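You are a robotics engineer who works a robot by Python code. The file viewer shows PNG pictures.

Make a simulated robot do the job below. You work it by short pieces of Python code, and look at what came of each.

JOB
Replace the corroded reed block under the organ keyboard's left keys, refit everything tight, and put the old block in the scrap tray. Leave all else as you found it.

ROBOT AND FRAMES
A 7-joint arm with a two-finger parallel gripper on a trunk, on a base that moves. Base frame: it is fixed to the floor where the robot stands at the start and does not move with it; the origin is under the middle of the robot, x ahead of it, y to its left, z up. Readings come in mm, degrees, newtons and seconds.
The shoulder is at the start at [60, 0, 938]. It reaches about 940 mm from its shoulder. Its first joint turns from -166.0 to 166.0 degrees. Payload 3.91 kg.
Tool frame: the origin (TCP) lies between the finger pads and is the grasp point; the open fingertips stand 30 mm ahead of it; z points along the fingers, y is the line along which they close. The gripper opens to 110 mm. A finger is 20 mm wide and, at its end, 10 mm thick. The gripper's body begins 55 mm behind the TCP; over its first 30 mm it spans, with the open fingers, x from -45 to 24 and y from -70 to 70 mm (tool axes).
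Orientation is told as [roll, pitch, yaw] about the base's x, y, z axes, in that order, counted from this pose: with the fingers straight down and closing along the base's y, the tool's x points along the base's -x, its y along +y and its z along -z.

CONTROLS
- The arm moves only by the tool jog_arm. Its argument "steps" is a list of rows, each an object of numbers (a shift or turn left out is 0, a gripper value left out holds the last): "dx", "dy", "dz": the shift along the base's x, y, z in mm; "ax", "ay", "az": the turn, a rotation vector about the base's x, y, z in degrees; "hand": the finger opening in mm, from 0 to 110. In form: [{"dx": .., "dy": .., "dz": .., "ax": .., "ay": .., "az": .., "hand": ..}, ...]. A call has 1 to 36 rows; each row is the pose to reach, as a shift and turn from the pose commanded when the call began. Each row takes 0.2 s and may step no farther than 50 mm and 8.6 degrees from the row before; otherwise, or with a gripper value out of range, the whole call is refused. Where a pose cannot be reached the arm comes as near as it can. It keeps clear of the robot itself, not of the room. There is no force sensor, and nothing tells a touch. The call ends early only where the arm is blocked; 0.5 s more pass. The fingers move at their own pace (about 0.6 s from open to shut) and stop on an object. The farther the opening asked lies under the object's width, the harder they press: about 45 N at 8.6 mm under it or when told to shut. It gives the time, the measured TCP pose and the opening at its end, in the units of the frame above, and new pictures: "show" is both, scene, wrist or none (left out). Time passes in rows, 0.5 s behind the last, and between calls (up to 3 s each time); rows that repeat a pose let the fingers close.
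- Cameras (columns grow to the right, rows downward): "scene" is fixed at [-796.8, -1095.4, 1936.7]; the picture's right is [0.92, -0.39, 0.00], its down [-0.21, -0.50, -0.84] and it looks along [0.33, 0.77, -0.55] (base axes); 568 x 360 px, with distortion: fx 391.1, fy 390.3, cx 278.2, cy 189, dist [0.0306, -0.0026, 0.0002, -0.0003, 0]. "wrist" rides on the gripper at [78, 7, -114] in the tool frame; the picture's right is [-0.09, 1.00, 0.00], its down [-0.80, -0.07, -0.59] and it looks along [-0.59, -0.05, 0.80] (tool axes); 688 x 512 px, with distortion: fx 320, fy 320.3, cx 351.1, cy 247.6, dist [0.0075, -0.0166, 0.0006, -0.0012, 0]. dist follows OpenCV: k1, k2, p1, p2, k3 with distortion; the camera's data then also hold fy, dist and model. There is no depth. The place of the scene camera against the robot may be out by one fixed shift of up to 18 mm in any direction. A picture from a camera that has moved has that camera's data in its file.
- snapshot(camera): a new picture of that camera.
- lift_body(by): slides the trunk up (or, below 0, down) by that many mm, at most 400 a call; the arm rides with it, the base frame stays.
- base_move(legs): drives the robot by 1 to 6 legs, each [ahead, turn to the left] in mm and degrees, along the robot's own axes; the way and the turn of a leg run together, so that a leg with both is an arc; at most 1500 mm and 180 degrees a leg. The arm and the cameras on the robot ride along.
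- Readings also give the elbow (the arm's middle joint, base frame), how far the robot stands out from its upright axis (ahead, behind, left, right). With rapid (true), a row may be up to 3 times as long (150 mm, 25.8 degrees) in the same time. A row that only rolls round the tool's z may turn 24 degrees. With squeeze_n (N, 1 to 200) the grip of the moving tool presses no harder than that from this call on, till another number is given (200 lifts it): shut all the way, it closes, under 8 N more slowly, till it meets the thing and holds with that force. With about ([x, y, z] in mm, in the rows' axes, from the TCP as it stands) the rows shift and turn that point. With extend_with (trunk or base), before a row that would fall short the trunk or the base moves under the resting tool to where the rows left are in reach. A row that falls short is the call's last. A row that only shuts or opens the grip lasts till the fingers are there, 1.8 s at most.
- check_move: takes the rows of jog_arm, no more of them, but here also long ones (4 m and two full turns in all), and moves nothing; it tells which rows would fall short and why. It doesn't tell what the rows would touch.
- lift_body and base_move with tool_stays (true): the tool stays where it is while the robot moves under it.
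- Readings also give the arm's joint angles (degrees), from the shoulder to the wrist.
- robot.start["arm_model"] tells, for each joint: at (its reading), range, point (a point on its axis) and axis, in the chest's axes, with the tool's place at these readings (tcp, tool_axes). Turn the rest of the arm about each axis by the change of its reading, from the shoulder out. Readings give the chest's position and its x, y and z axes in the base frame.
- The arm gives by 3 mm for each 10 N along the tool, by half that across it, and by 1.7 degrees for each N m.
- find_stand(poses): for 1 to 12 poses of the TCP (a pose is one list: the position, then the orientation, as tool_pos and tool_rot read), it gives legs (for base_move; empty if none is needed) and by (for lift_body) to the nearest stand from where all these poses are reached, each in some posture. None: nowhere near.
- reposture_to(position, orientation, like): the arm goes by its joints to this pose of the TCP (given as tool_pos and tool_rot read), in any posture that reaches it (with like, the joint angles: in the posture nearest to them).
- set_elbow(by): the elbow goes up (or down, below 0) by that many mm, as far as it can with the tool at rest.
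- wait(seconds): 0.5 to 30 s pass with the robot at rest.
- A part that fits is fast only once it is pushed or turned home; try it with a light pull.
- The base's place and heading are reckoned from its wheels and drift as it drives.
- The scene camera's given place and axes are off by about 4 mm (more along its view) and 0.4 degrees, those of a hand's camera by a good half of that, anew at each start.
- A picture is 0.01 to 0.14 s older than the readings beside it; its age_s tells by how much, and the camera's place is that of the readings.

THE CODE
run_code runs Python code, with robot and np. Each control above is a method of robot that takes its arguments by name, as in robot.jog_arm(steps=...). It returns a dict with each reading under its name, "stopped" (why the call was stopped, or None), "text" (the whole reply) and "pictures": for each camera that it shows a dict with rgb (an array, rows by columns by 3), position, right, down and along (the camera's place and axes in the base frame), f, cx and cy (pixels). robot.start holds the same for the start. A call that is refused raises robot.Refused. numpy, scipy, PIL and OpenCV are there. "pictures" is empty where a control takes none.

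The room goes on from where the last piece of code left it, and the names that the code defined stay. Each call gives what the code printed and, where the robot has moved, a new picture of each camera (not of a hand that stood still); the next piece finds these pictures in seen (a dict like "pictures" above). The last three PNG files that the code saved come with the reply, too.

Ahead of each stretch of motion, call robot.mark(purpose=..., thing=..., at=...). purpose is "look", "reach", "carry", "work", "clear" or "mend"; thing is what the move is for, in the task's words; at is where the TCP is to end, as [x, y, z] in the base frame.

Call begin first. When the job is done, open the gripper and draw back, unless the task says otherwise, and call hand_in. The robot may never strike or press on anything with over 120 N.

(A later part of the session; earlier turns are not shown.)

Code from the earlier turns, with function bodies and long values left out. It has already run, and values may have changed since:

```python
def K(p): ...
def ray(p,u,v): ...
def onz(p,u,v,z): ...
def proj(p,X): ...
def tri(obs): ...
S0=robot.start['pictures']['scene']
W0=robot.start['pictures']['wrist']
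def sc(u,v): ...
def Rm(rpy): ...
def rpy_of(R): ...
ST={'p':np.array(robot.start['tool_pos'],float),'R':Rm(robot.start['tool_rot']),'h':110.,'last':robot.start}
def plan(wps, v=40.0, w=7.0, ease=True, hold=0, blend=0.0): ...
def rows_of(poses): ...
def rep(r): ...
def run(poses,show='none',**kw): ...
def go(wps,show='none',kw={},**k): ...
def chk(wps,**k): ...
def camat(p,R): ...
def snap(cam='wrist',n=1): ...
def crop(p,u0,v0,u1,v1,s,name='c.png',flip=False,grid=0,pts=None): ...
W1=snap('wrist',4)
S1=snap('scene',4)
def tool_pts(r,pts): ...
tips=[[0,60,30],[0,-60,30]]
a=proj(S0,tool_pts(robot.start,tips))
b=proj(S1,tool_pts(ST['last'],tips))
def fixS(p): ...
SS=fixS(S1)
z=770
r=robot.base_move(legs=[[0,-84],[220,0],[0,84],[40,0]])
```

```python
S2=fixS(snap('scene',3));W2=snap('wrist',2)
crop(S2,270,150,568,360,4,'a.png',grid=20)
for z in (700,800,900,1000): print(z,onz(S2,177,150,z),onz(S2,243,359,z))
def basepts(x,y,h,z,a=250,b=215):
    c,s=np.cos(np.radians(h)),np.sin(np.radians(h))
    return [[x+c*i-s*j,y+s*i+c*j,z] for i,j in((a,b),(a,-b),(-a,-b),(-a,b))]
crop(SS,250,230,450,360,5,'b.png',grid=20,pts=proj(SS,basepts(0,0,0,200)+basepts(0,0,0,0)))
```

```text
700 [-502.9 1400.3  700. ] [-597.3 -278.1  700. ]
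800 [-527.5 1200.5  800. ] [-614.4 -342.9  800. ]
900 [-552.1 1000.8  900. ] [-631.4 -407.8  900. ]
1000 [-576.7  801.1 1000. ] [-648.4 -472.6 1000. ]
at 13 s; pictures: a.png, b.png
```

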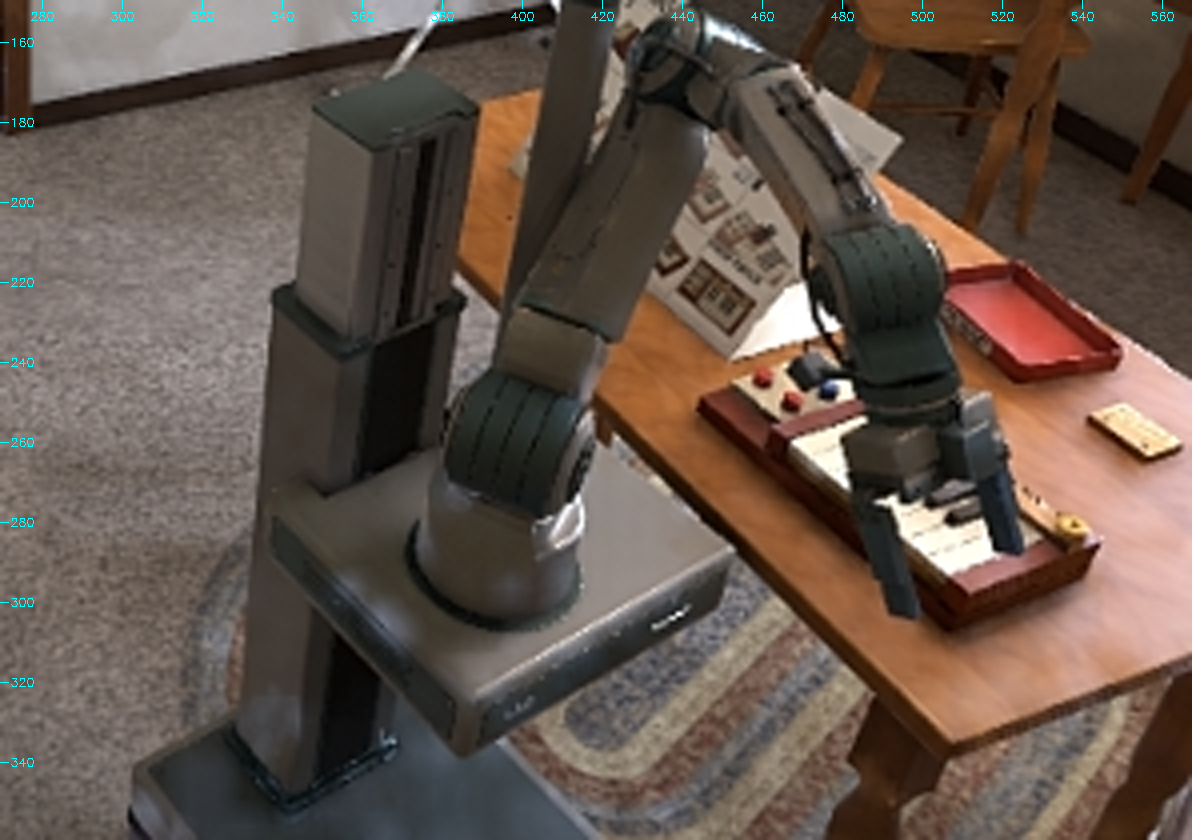

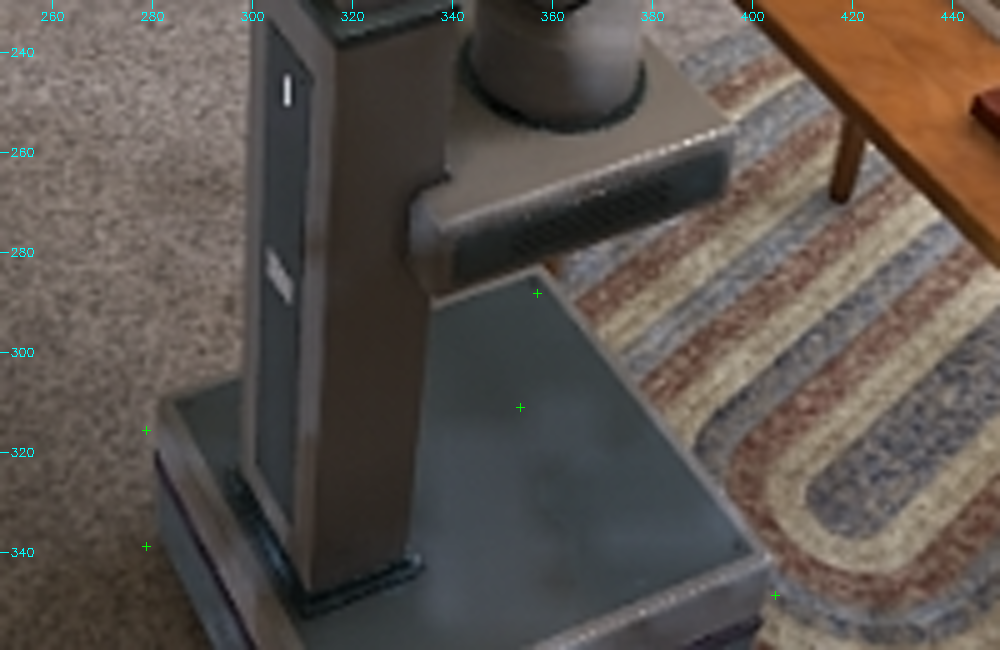

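```python
for z in (760,776,790):
    a=onz(S2,453,287,z);b=onz(S2,388,324,z);c=onz(S2,338,275,z)
    print(z,a,b,c,'radius',np.hypot(a[0]-17,a[1]+220),np.hypot(b[0]-17,b[1]+220))
    print('   table edge',onz(S2,455,289,z+4),onz(S2,508,335,z+4))
print(robot.find_stand(poses=[[510,-490,850,0,0,0],[510,-275,850,0,0,0],[380,-290,830,0,0,90],[750,-395,790,0,0,0],[750,-395,860,0,0,0],[780,-220,820,0,0,0]])['text'])
for p in ([750,-395,800],[760,-230,830],[510,-490,860]):
    chk([([450,-400,1050],[0,0,0]),(p,[0,0,0])])
```

```text
760 [ 265.1 -344.7  760. ] [ -80.9 -390.7  760. ] [-122.9 -110.1  760. ] radius 277.7059594746372 196.77321855780582
   table edge [ 261.  -358.3  764. ] [ 273.1 -590.7  764. ]
776 [ 250.6 -354.7  776. ] [ -90.7 -400.1  776. ] [-132.2 -123.3  776. ] radius 269.66873552439057 209.83827338838788
   table edge [ 246.5 -368.1  780. ] [ 258.4 -597.4  780. ]
790 [ 237.9 -363.4  790. ] [ -99.3 -408.3  790. ] [-140.3 -134.8  790. ] radius 263.4035695850098 221.32228802527666
   table edge [ 233.8 -376.7  794. ] [ 245.6 -603.3  794. ]
legs: [[0.0, -71.6], [-237.2, 0.0], [0.0, 131.6]]
by: -200.0
would fall short: row 12, 13, 14, 15, 16, 17, 18, 19, 20, 21, 22, 23, 24, 25 (row 12: the arm would meet the robot's body; short by 18.0 mm and 4.0 degrees; no clear posture reaches the last pose from here; it does with the tool turned by [0.0, -30.0, 0.0] degrees about the base axes; with extend_with the robot looks for a place from which the rows are in reach)
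would fall short: row 12, 13, 14, 15, 16, 17, 18, 19, 20, 21, 22, 23, 24, 25 (row 12: the arm would meet the robot's body; short by 27.0 mm and 6.0 degrees; no clear posture reaches the last pose from here; it does with the tool turned by [21.0, -21.0, 0.0] degrees about the base axes; with extend_with the robot looks for a place from which the rows are in reach)
would fall short: row 12, 13, 14, 15 (row 12: the arm would meet the robot's body; short by 27.0 mm and 6.0 degrees; another posture of the arm reaches the last pose; with extend_with the robot looks for a place from which the rows are in reach)
at 13 s; pictures: scene, wrist
```

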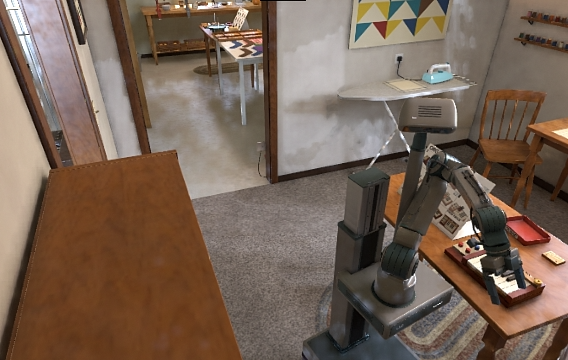

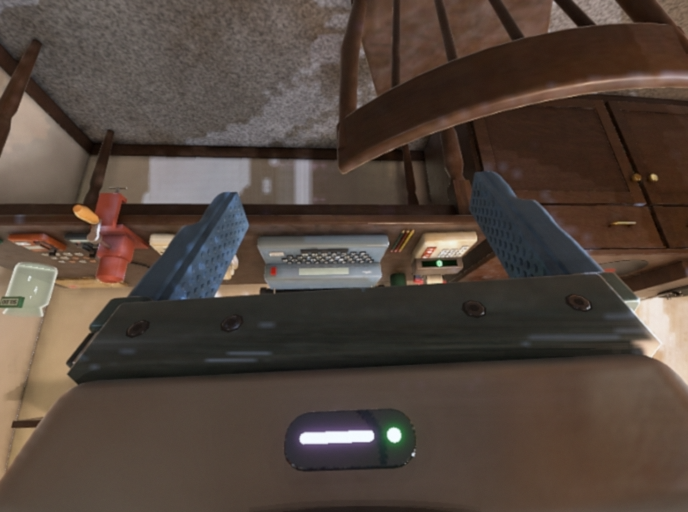

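```python
robot.mark(purpose='reach',thing='organ keyboard',at=[430,-160,1210])
r=robot.lift_body(by=140);print(r['text'])
r=robot.base_move(legs=[[0,83.6],[25,0]])
print(r['text'])
ST['p']=np.array(r['tool_pos'],float);ST['R']=Rm(r['tool_rot']);ST['last']=r
```

```text
time_s: 13.7
tool_pos: [117.6, -598.2, 1091.1]
tool_rot: [0.1, -32.7, -84.0]
finger_gap: 110.0
joint angles: [65.0, -48.5, 43.4, 129.7, 49.6, 62.3, -37.7]
elbow: [265.3, -164.6, 1227.3]
out of reach, approached as far as the arm can: row 1 (row 1: the arm would meet the robot's body; short by 122.0 mm and 0.0 degrees)
trunk travel left (down, up): [-401.0, 209.0]
robot x, y, heading: [16.9, -219.6, -83.7]
stands out: [411.0, 257.0, 317.0, 260.0]
chest position: [2.5, -221.9, 958.9]
chest axes: [[0.1106, -0.9939, 0.0], [0.9938, 0.1106, 0.0149], [-0.0149, -0.0016, 0.9999]]
time_s: 16.5
tool_pos: [118.3, -596.6, 1089.1]
tool_rot: [0.1, -32.7, -83.9]
finger_gap: 110.0
joint angles: [69.8, -52.0, 43.6, 129.8, 53.3, 66.5, -41.5]
elbow: [288.1, -178.4, 1214.1]
trunk travel left (down, up): [-401.0, 209.0]
robot x, y, heading: [16.9, -219.6, -83.4]
stands out: [410.0, 257.0, 340.0, 260.0]
chest position: [2.4, -222.0, 959.1]
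chest axes: [[0.1141, -0.9935, 0.0], [0.9934, 0.1141, 0.015], [-0.0149, -0.0017, 0.9999]]
stopped in leg 1: the robot was blocked (the scanner: something stands in the base's way); the commanded pose is now the measured one
at 16 s; pictures: scene, wrist
```

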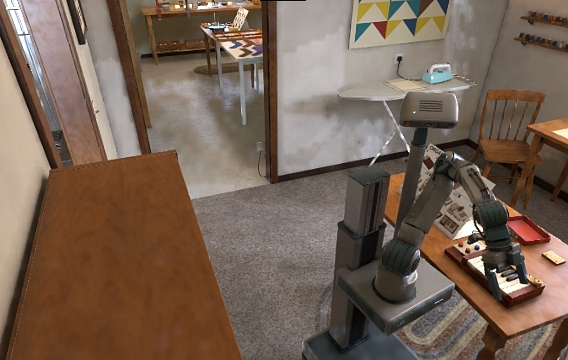

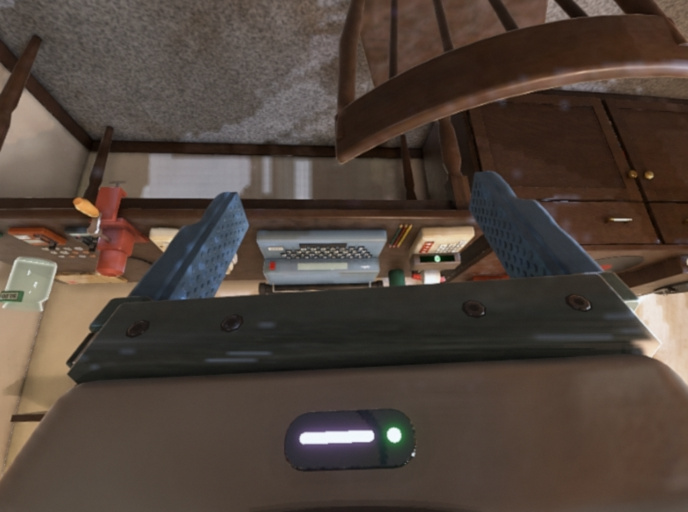

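```python
h=np.radians(-83.4);tp=np.array([17+450*np.cos(h)+90*np.sin(h),-220+450*np.sin(h)-90*np.cos(h),1040])
print(tp);chk([(tp,[0,0,-83.4])])
robot.mark(purpose='mend',thing='arm clear of the head mast',at=list(tp))
r=go([(tp,[0,0,-83.4])])
```

```text
[ -20.7 -677.4 1040. ]
every row is in reach
{'stopped': None, 'time_s': 19.1, 'tool_pos': [-18.4, -678.1, 1040.6], 'tool_rot': [0.0, 0.1, -83.1], 'finger_gap': 110.0, 'joint angles': [116.0, -27.4, 84.7, 108.2, 27.3, 75.8, -39.3], 'elbow': [173.7, -372.3, 1294.2]}
cmd [ -20.7 -677.4 1040. ] [  0.    0.  -83.4]
at 19 s; pictures: scene, wrist
```

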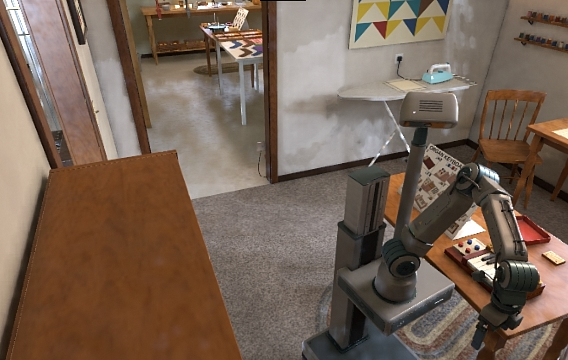

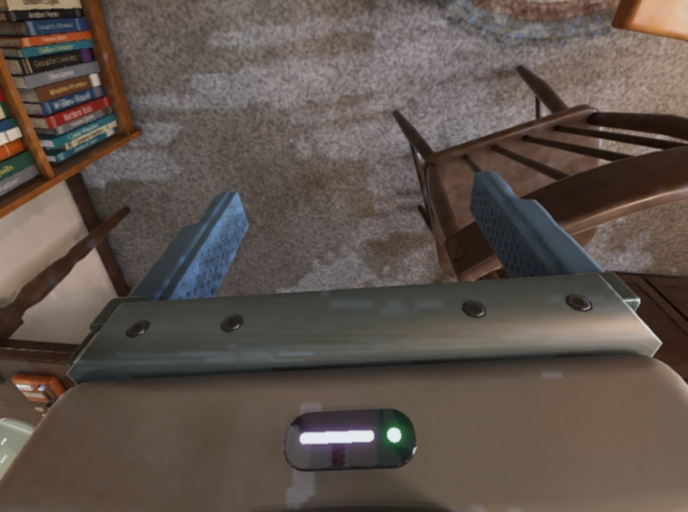

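```python
def sync(r):
    ST['p']=np.array(r['tool_pos'],float);ST['R']=Rm(r['tool_rot']);ST['last']=r
robot.mark(purpose='reach',thing='organ keyboard',at=[490,-310,1160])
r=robot.lift_body(by=120);print(r['text']);sync(r)
if r['chest position'][2]>1065:
    r=robot.base_move(legs=[[0,83.4],[25,0]])
    print(r['text']);sync(r)
```

```text
time_s: 21.1
tool_pos: [-18.4, -678.0, 1160.3]
tool_rot: [0.1, -0.2, -83.2]
finger_gap: 110.0
joint angles: [115.4, -27.2, 84.5, 108.5, 27.4, 75.5, -39.0]
elbow: [174.0, -372.7, 1416.6]
trunk travel left (down, up): [-521.0, 89.0]
robot x, y, heading: [16.9, -219.6, -83.4]
stands out: [504.0, 257.0, 258.0, 260.0]
chest position: [-0.0, -224.2, 1078.3]
chest axes: [[0.1141, -0.9935, -0.0001], [0.9934, 0.1141, 0.015], [-0.0149, -0.0018, 0.9999]]
time_s: 25.7
tool_pos: [489.0, -305.6, 1161.0]
tool_rot: [0.1, -0.1, 0.3]
finger_gap: 110.0
joint angles: [122.3, -27.2, 89.5, 106.6, 27.9, 75.9, -40.6]
elbow: [226.3, -95.4, 1413.0]
trunk travel left (down, up): [-521.0, 89.0]
robot x, y, heading: [45.3, -222.9, 0.2]
stands out: [502.0, 256.0, 258.0, 258.0]
chest position: [31.8, -222.0, 1078.0]
chest axes: [[0.9999, 0.0009, 0.01], [-0.0009, 1.0, -0.0001], [-0.01, 0.0001, 0.9999]]
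at 26 s; pictures: scene, wrist
```

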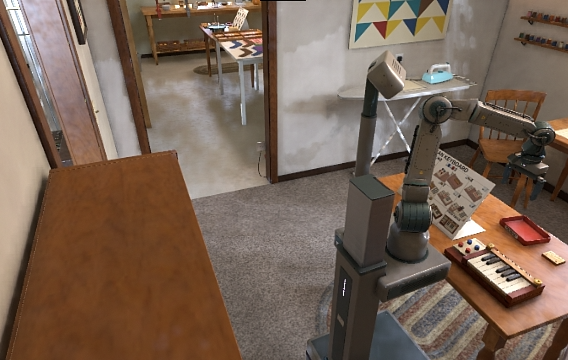

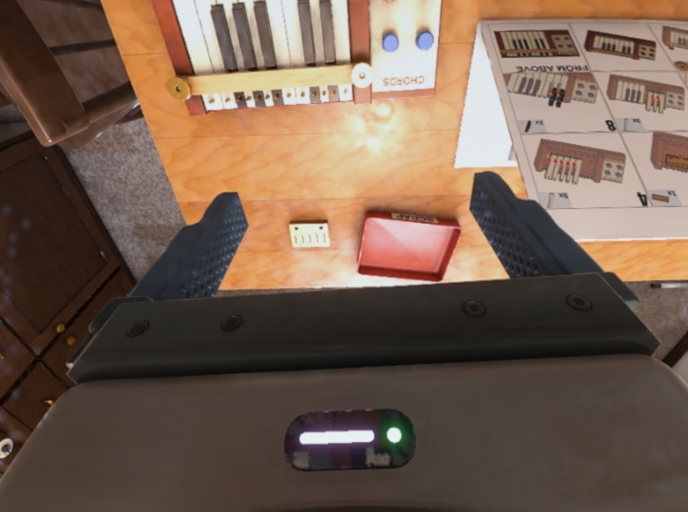

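```python
W3=snap('wrist',4);S3=fixS(snap('scene',3))
crop(W3,140,0,480,290,4,'a.png',grid=20)
robot.mark(purpose='reach',thing='right thumb nut of the key rail',at=[425,-375,965])
r=go([([425,-375,965],[0,0,0])])
W4=snap('wrist',4)
crop(W4,100,0,620,290,2.8,'b.png',grid=20)
```

```text
{'stopped': None, 'time_s': 28.5, 'tool_pos': [426.1, -377.3, 963.2], 'tool_rot': [0.2, -0.1, -0.1], 'finger_gap': 110.0, 'joint angles': [150.1, -32.2, 113.9, 129.3, 42.7, 45.7, -65.5], 'elbow': [306.5, -139.8, 1391.4]}
cmd [ 425. -375.  965.] [ 0.  0. -0.]
at 28 s; pictures: scene, wrist, a.png, b.png
```

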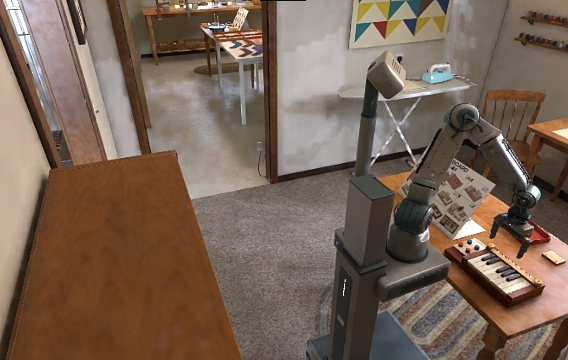

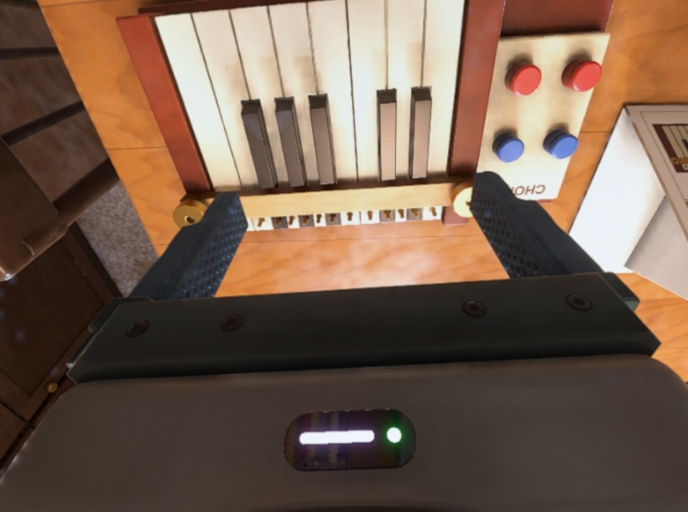

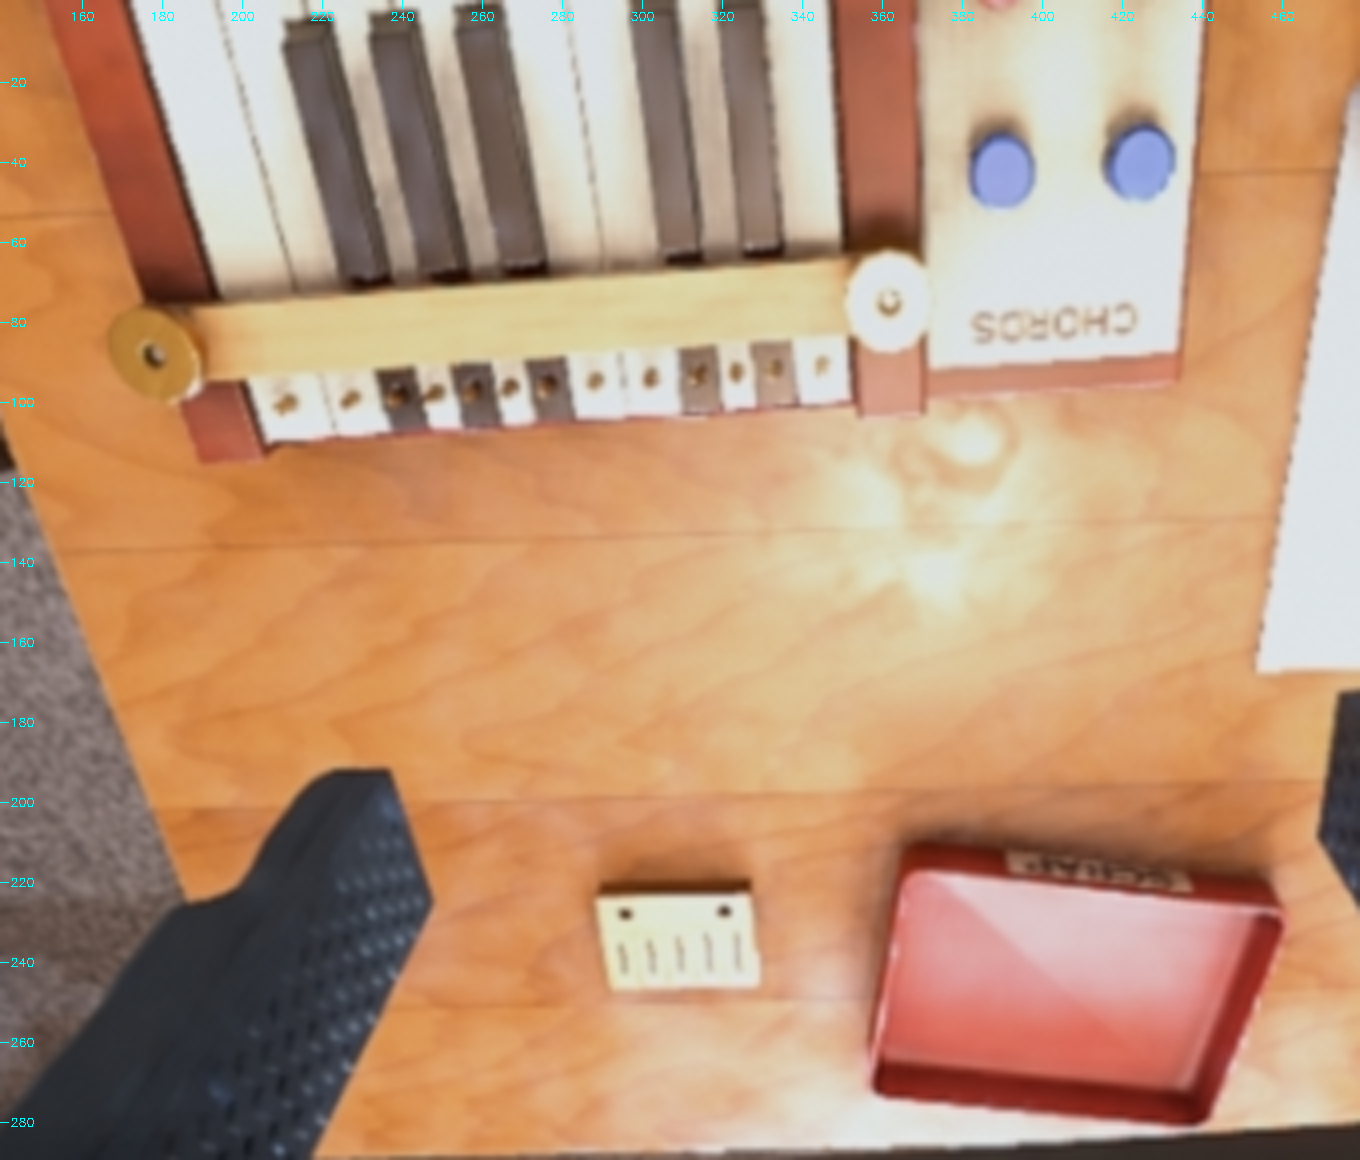

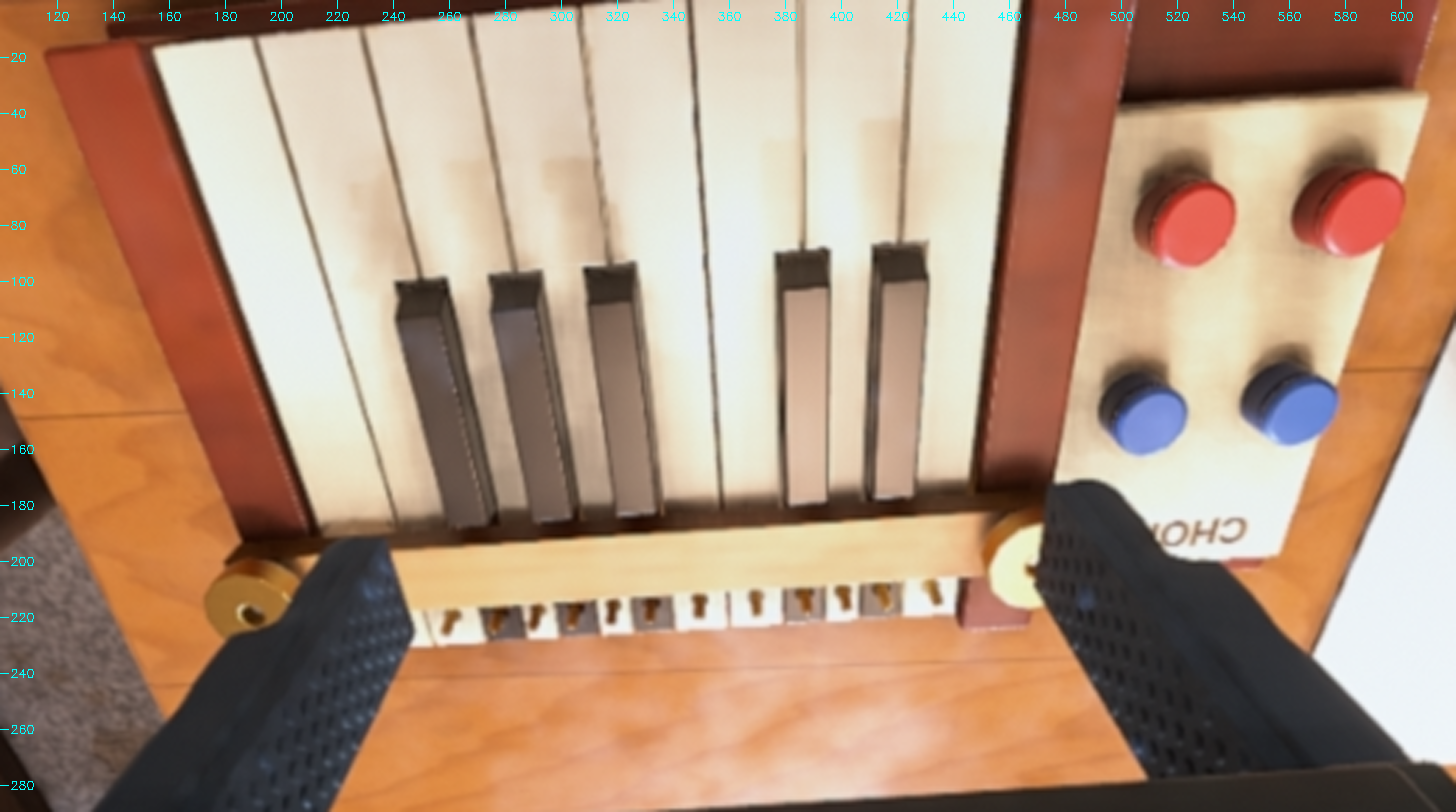

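```python
def a3(x,y): return (140+(x+.5)/4-.5,(y+.5)/4-.5)
def b4(x,y): return (100+(x+.5)/2.8-.5,(y+.5)/2.8-.5)
F={'nutR':((154,354),(251,613)),'blue1':((1002,172),(1148,418)),'blue2':((1143,164),(1295,408)),
'bk C# rear L':((780,250),(914,495)),'bk C# rear R':((745,252),(874,497)),'bk D# rear R':((666,256),(786,503)),'bk A# front':((284,42),(396,319)),
'cheekL rear':((925,413),(1030,626)),'cheekL rear2':((860,416),(961,629)),'panel corner':((1179,352),(1280,555)),'paper':((1258,670),None),
'pinC':((822,365),(936,601)),'pinE':((651,378),(757,610))}
for k,(a,b) in F.items():
    if b: print(k,tri([(W3,*a3(*a)),(W4,*b4(*b))]))
print('paper corner',tri([(W3,*a3(1258,670)),(W4,601,272)]))
print('card corner',tri([(W3,480,20),(W4,625,104)]))
print('new',tri([(W3,*a3(678,940)),(S3,553.3,256.3)]))
```

```text
nutR (array([ 466.6, -505.2,  867.2]), [array([-0.5, -0. ]), array([0.8, 0. ])])
blue1 (array([ 444.8, -257. ,  836.8]), [array([-0.2,  0.3]), array([ 0.3, -0.3])])
blue2 (array([ 446.3, -216. ,  834.5]), [array([-0.2,  0.3]), array([ 0.4, -0.3])])
bk C# rear L (array([ 457.7, -322.2,  846.5]), [array([ 0.2, -0.2]), array([-0.3,  0.3])])
bk C# rear R (array([ 457.7, -332.8,  845.2]), [array([-0.,  0.]), array([0., 0.])])
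bk D# rear R (array([ 457.2, -356.7,  844.6]), [array([-0.5,  0.4]), array([ 0.8, -0.5])])
bk A# front (array([ 398.1, -447.9,  853.7]), [array([-0.6,  0.1]), array([ 0.9, -0.1])])
cheekL rear (array([ 506.9, -282.5,  841.5]), [array([-0.2,  0.2]), array([ 0.3, -0.2])])
cheekL rear2 (array([ 506.5, -303.3,  840.6]), [array([-0.4,  0.4]), array([ 0.6, -0.4])])
panel corner (array([ 499.2, -199.5,  823.2]), [array([-0.1,  0.1]), array([ 0.1, -0.1])])
pinC (array([ 489.2, -313.9,  850.5]), [array([-0.7,  0.6]), array([ 1. , -0.7])])
pinE (array([ 488.7, -366.4,  848.8]), [array([-0.7,  0.4]), array([ 1.1, -0.6])])
paper corner (array([ 582.9, -161.2,  850.8]), [array([  8.4, -10.6]), array([-14.5,  12.8])])
card corner (array([ 433.5, -138.6,  783.5]), [array([-0.2,  0.4]), array([ 0.4, -0.5])])
new (array([ 725. , -401.5,  807.4]), [array([-1. ,  1.7]), array([-0.9,  0.2])])
at 28 s; pictures: none, as the robot has not moved
```

```python
robot.mark(purpose='reach',thing='right thumb nut of the key rail',at=[467,-505,965])
r=robot.reposture_to(position=[467,-505,965],orientation=[0,0,-178],like=[37,30,0,118,0,32,141])
print(r['text']);sync(r)
W5=snap('wrist',4)
crop(W5,200,0,688,300,2.8,'b.png',grid=20)
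```

```text
time_s: 33.2
tool_pos: [467.0, -504.7, 966.1]
tool_rot: [-0.1, 0.1, -177.8]
finger_gap: 110.0
joint angles: [32.3, 27.4, -5.9, 110.1, 3.6, 43.0, 137.8]
elbow: [275.2, -336.0, 1397.6]
trunk travel left (down, up): [-521.0, 89.0]
robot x, y, heading: [45.2, -222.9, 0.2]
stands out: [528.0, 256.0, 258.0, 355.0]
chest position: [31.2, -221.5, 1077.8]
chest axes: [[0.9999, 0.0017, 0.0107], [-0.0017, 1.0, -0.0001], [-0.0107, 0.0, 0.9999]]
at 33 s; pictures: scene, wrist, b.png
```

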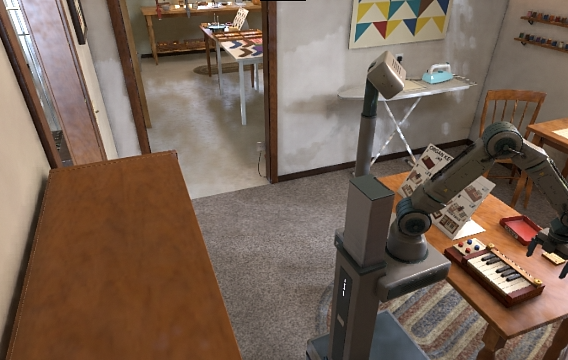

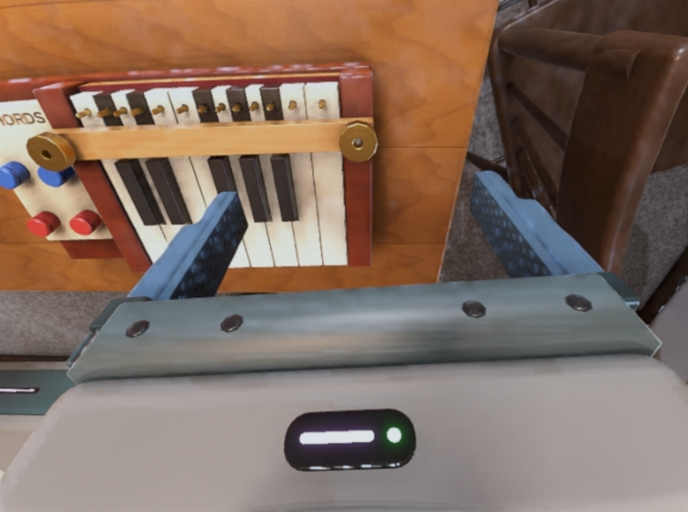

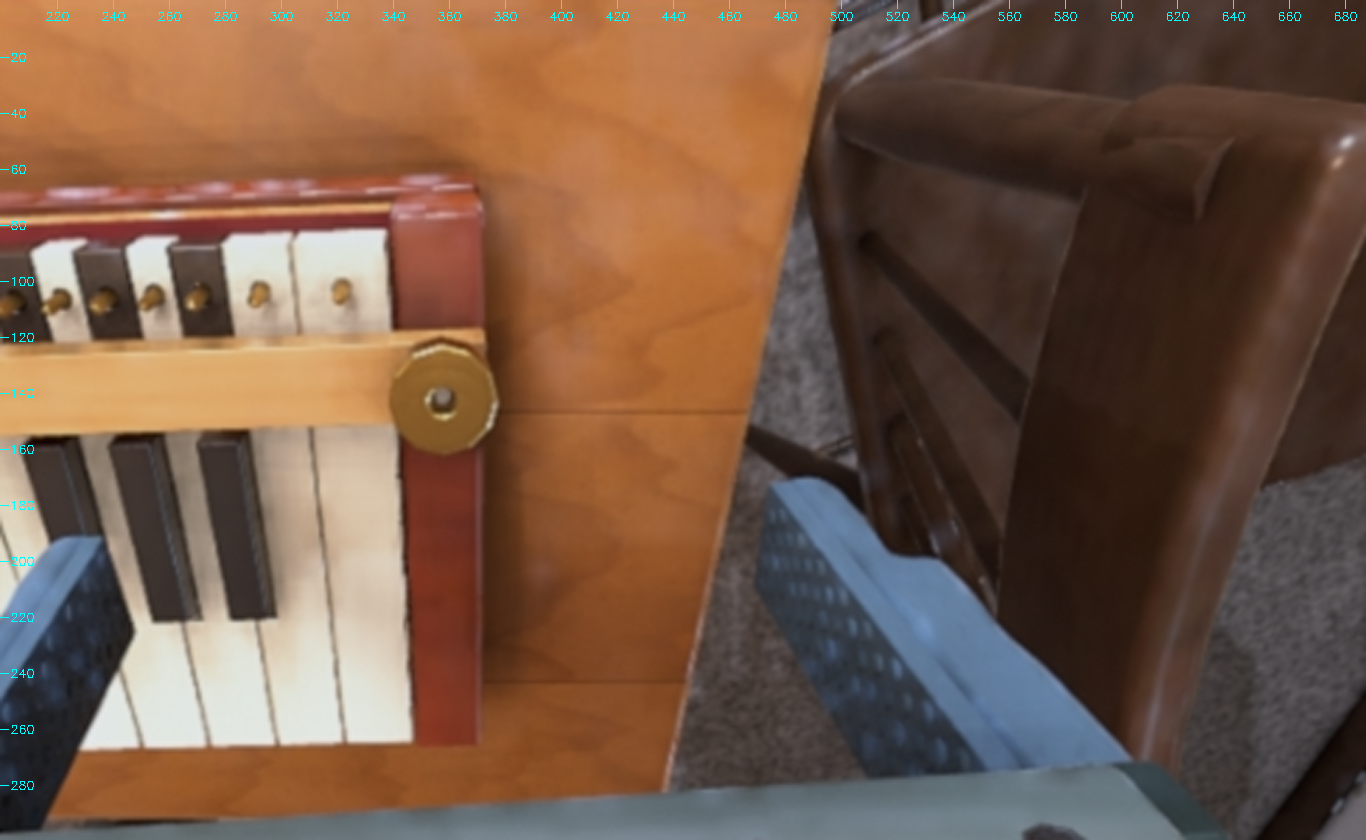

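```python
r5=ST['last']
def camtool(p,r):
    M=Rm(r['tool_rot']).as_matrix()
    return M.T@(p['position']-np.array(r['tool_pos'])),np.stack([M.T@p[k] for k in('right','down','along')])
np.set_printoptions(precision=3,suppress=True)
print(camtool(W5,r5));print(camtool(W0,robot.start))
np.set_printoptions(precision=1,suppress=True)
pts=proj(W5,tool_pts(r5,[[x,y,30] for x in(-10,10) for y in(-55,55,-65,65)]));print(pts)
crop(W5,130,170,270,310,7,'a.png',grid=10,pts=pts)
crop(W5,450,150,590,290,7,'b.png',grid=10,pts=pts)
crop(W5,0,50,390,280,3.6,'c.png',grid=20)
```

```text
(array([  78.636,    8.12 , -113.277]), array([[-0.087,  0.996, -0.001],
       [-0.802, -0.071, -0.594],
       [-0.591, -0.051,  0.805]]))
(array([  76.693,    5.834, -113.134]), array([[-0.089,  0.996,  0.001],
       [-0.802, -0.071, -0.593],
       [-0.59 , -0.054,  0.805]]))
[[247.4 229.8]
 [456.1 214.1]
 [229.  231.1]
 [475.7 212.6]
 [236.1 196.1]
 [460.5 178.1]
 [216.5 197.7]
 [481.7 176.4]]
at 33 s; pictures: a.png, b.png, c.png
```

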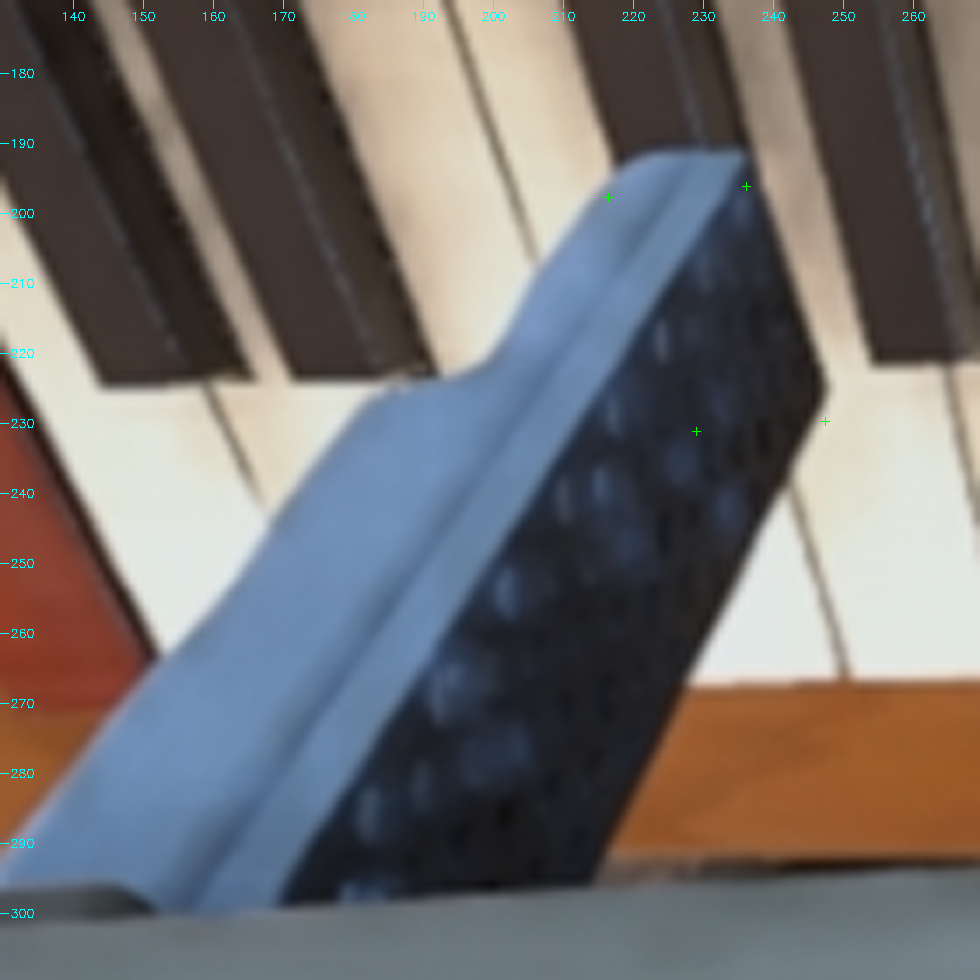

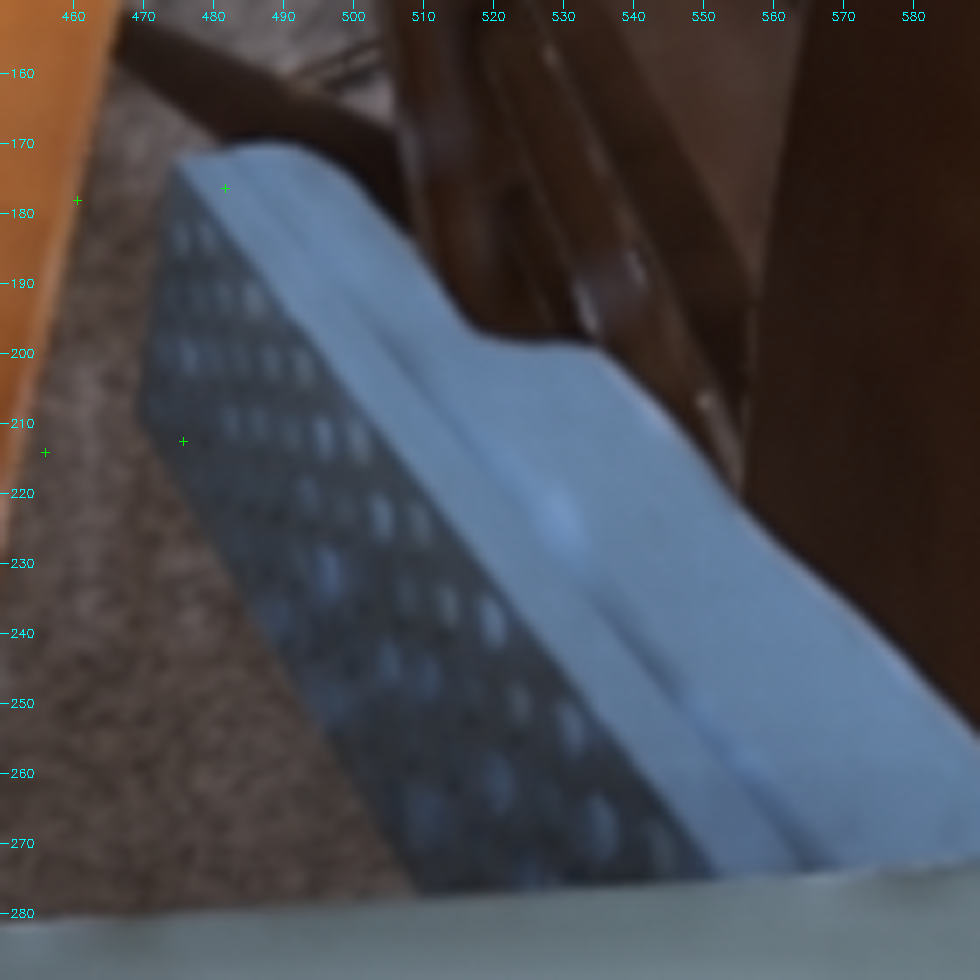

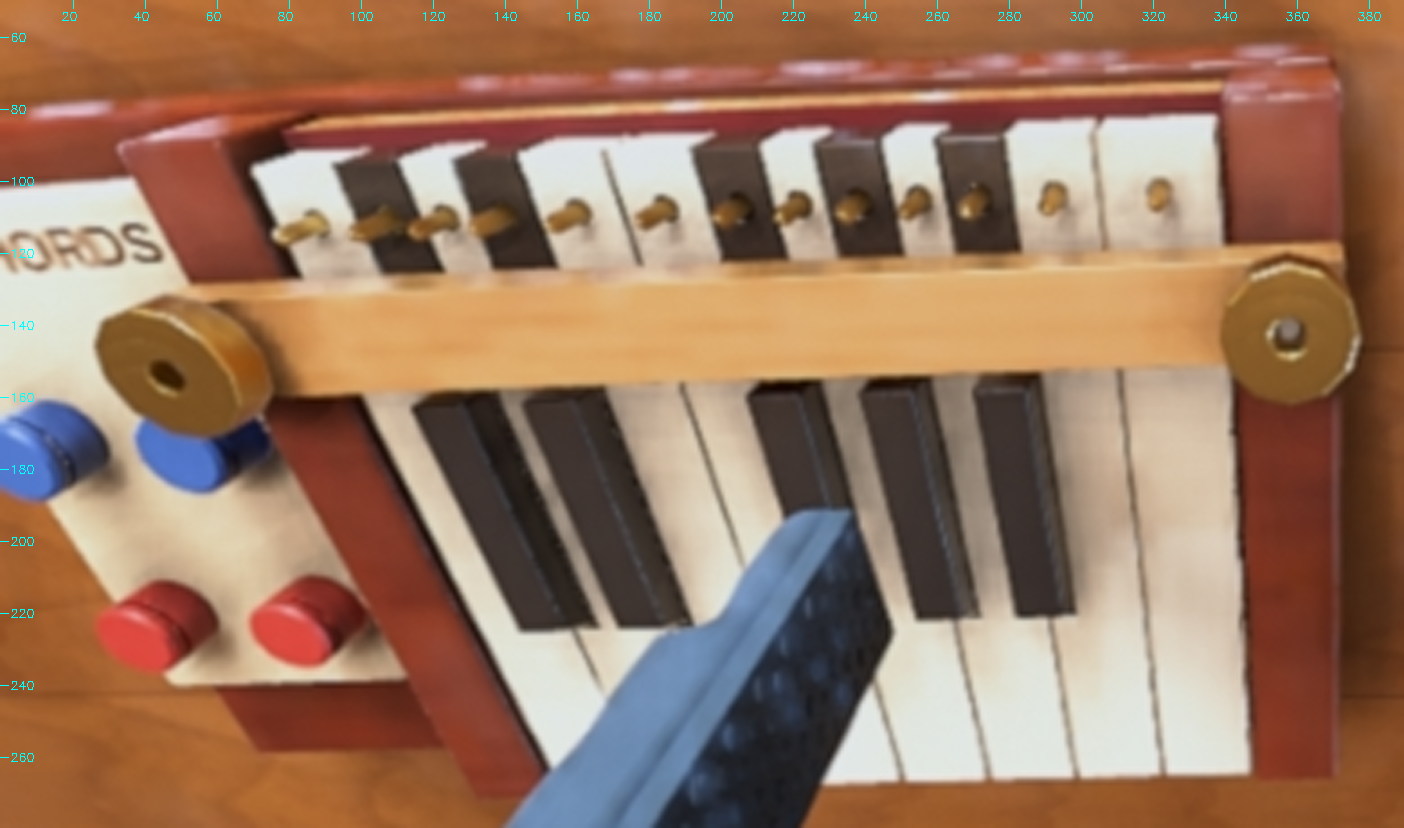

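```python
r=robot.snapshot(camera='wrist');print(r['text'],[k for k in r])
np.set_printoptions(precision=3,suppress=True)
p=r['pictures']['wrist'];print(p['position'],W5['position'],p['right'],p['down'],p['along'])
if 'tool_pos' in r: print(camtool(p,r))
np.set_printoptions(precision=1,suppress=True)
def c5(x,y): return ((x+.5)/3.6-.5,50+(y+.5)/3.6-.5)
def b5(x,y): return (200+(x+.5)/2.8-.5,(y+.5)/2.8-.5)
OBS={
'nutR':[(W3,*a3(154,354)),(W4,*b4(251,613)),(W5,*c5(1287,338))],
'nutL':[(W3,*a3(889,302)),(W5,*c5(167,375))],
'blue1':[(W3,*a3(1002,172)),(W4,*b4(1148,418))],
'blue2':[(W3,*a3(1143,164)),(W4,*b4(1295,408)),(W5,*c5(20,461))],
'red1':[(W4,*b4(1191,224)),(W5,*c5(290,631))],
'red2':[(W4,*b4(1363,213)),(W5,*c5(134,638))],
'cheekLrearL':[(W3,*a3(925,413)),(W4,*b4(1030,626)),(W5,*c5(120,148))],
'cheekRrearR':[(W3,*a3(200,463)),(W5,*c5(1339,92))],
'cheekRfrontR':[(W4,*b4(46,52)),(W5,*c5(1336,777))],
'keyC2frontR':[(W4,*b4(153,49)),(W5,*c5(1251,774))],
'keyBCfront':[(W4,*b4(256,38)),(W5,*c5(1164,776))],
'keyABfront':[(W4,*b4(362,28)),(W5,*c5(1077,777))],
'keyGAfront':[(W4,*b4(471,15)),(W5,*c5(989,779))],
'bkA#frontR':[(W3,*a3(284,42)),(W4,*b4(396,319)),(W5,*c5(1064,614))],
'bkC#frontL':[(W4,*b4(926,280)),(W5,*c5(518,630))],
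'bkC#rearL':[(W3,*a3(780,250)),(W4,*b4(914,495)),(W5,*c5(413,409))],
'panelfrontL':[(W4,*b4(1427,95)),(W5,*c5(174,686))],
}
for k,o in OBS.items(): print(k,*tri(o))
print('chair',tri([(W3,50,144),(W5,680,45)]))
```

```text
taken ['stopped', 'text', 'taken', 'pictures']
[ 545.7 -510.  1079.5] [ 545.7 -510.  1079.5] [-0.049 -0.999 -0.001] [-0.805  0.039  0.592] [-0.592  0.03  -0.806]
nutR [ 470.5 -510.6  857.2] [array([-0. ,  2.3]), array([ 1.1, -1.8]), array([0.3, 2.1])]
nutL [ 474.4 -290.9  858.2] [array([1., 2.]), array([3.4, 2.6])]
blue1 [ 444.8 -257.   836.8] [array([-0.2,  0.3]), array([ 0.3, -0.3])]
blue2 [ 448.2 -213.8  830. ] [array([0.8, 1.8]), array([-0.6, -0.1]), array([2.1, 1.9])]
red1 [ 399.2 -251.6  827.9] [array([0.7, 0.5]), array([0.8, 0.1])]
red2 [ 399.8 -209.2  828.5] [array([0.5, 0.3]), array([0.5, 0. ])]
cheekLrearL [ 511.8 -280.7  832. ] [array([1. , 2.4]), array([-1.6, -1.3]), array([1., 3.])]
cheekRrearR [ 507.6 -523.7  822.8] [array([1.1, 0.9]), array([1.4, 1.9])]
cheekRfrontR [ 339.  -519.5  829.6] [array([-0.2, -0. ]), array([-0.1, -0.1])]
keyC2frontR [ 340.9 -495.5  829. ] [array([-0.7, -0.3]), array([-0.3, -0.2])]
keyBCfront [ 341.4 -471.1  829.2] [array([-0.4, -0.2]), array([-0.2, -0.1])]
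keyABfront [ 342.  -446.7  829. ] [array([-0.1, -0. ]), array([-0.1, -0. ])]
keyGAfront [ 342.  -421.9  828.6] [array([0.1, 0.1]), array([0.1, 0. ])]
bkA#frontR [ 399.8 -453.3  838.1] [array([0.2, 2.6]), array([ 0.2, -2.6]), array([0. , 0.9])]
bkC#frontL [ 403.8 -320.3  840.2] [array([0.4, 0.3]), array([0.4, 0.1])]
bkC#rearL [ 459.6 -321.8  841. ] [array([0.9, 1. ]), array([-1.2, -0.4]), array([0.3, 1.1])]
panelfrontL [ 375.9 -193.6  815. ] [array([-0.5, -0.3]), array([-0.5, -0. ])]
chair (array([ 522.1, -723.5,  838.3]), [array([-0.2,  0.1]), array([-0.4, -0.1])])
at 33 s; pictures: none, as the robot has not moved
```

```python
V={'W3':W3,'W4':W4,'W5':W5}
r=go([([470,-510,912],[0,0,-178],40)])
W6=snap('wrist',4);r6=r
print(camtool(W6,r))
crop(W6,270,130,440,290,8,'a.png',grid=10,pts=proj(W6,tool_pts(r,[[x,y,30] for x in(-10,10) for y in(-20,20)])))
crop(W6,0,50,390,280,3.6,'c.png',grid=20)
```

```text
{'stopped': None, 'time_s': 34.4, 'tool_pos': [469.3, -511.1, 909.2], 'tool_rot': [0.1, 0.0, -178.2], 'finger_gap': 39.8, 'joint angles': [32.4, 33.9, -6.2, 110.7, 5.1, 36.0, 136.5], 'elbow': [305.5, -354.9, 1368.9]}
cmd [ 470. -510.  912.] [   0.    0. -178.]
(array([  76.7,    7.4, -114.2]), array([[-0.1,  1. , -0. ],
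       [-0.8, -0.1, -0.6],
       [-0.6, -0.1,  0.8]]))
at 34 s; pictures: scene, wrist, a.png, c.png
```

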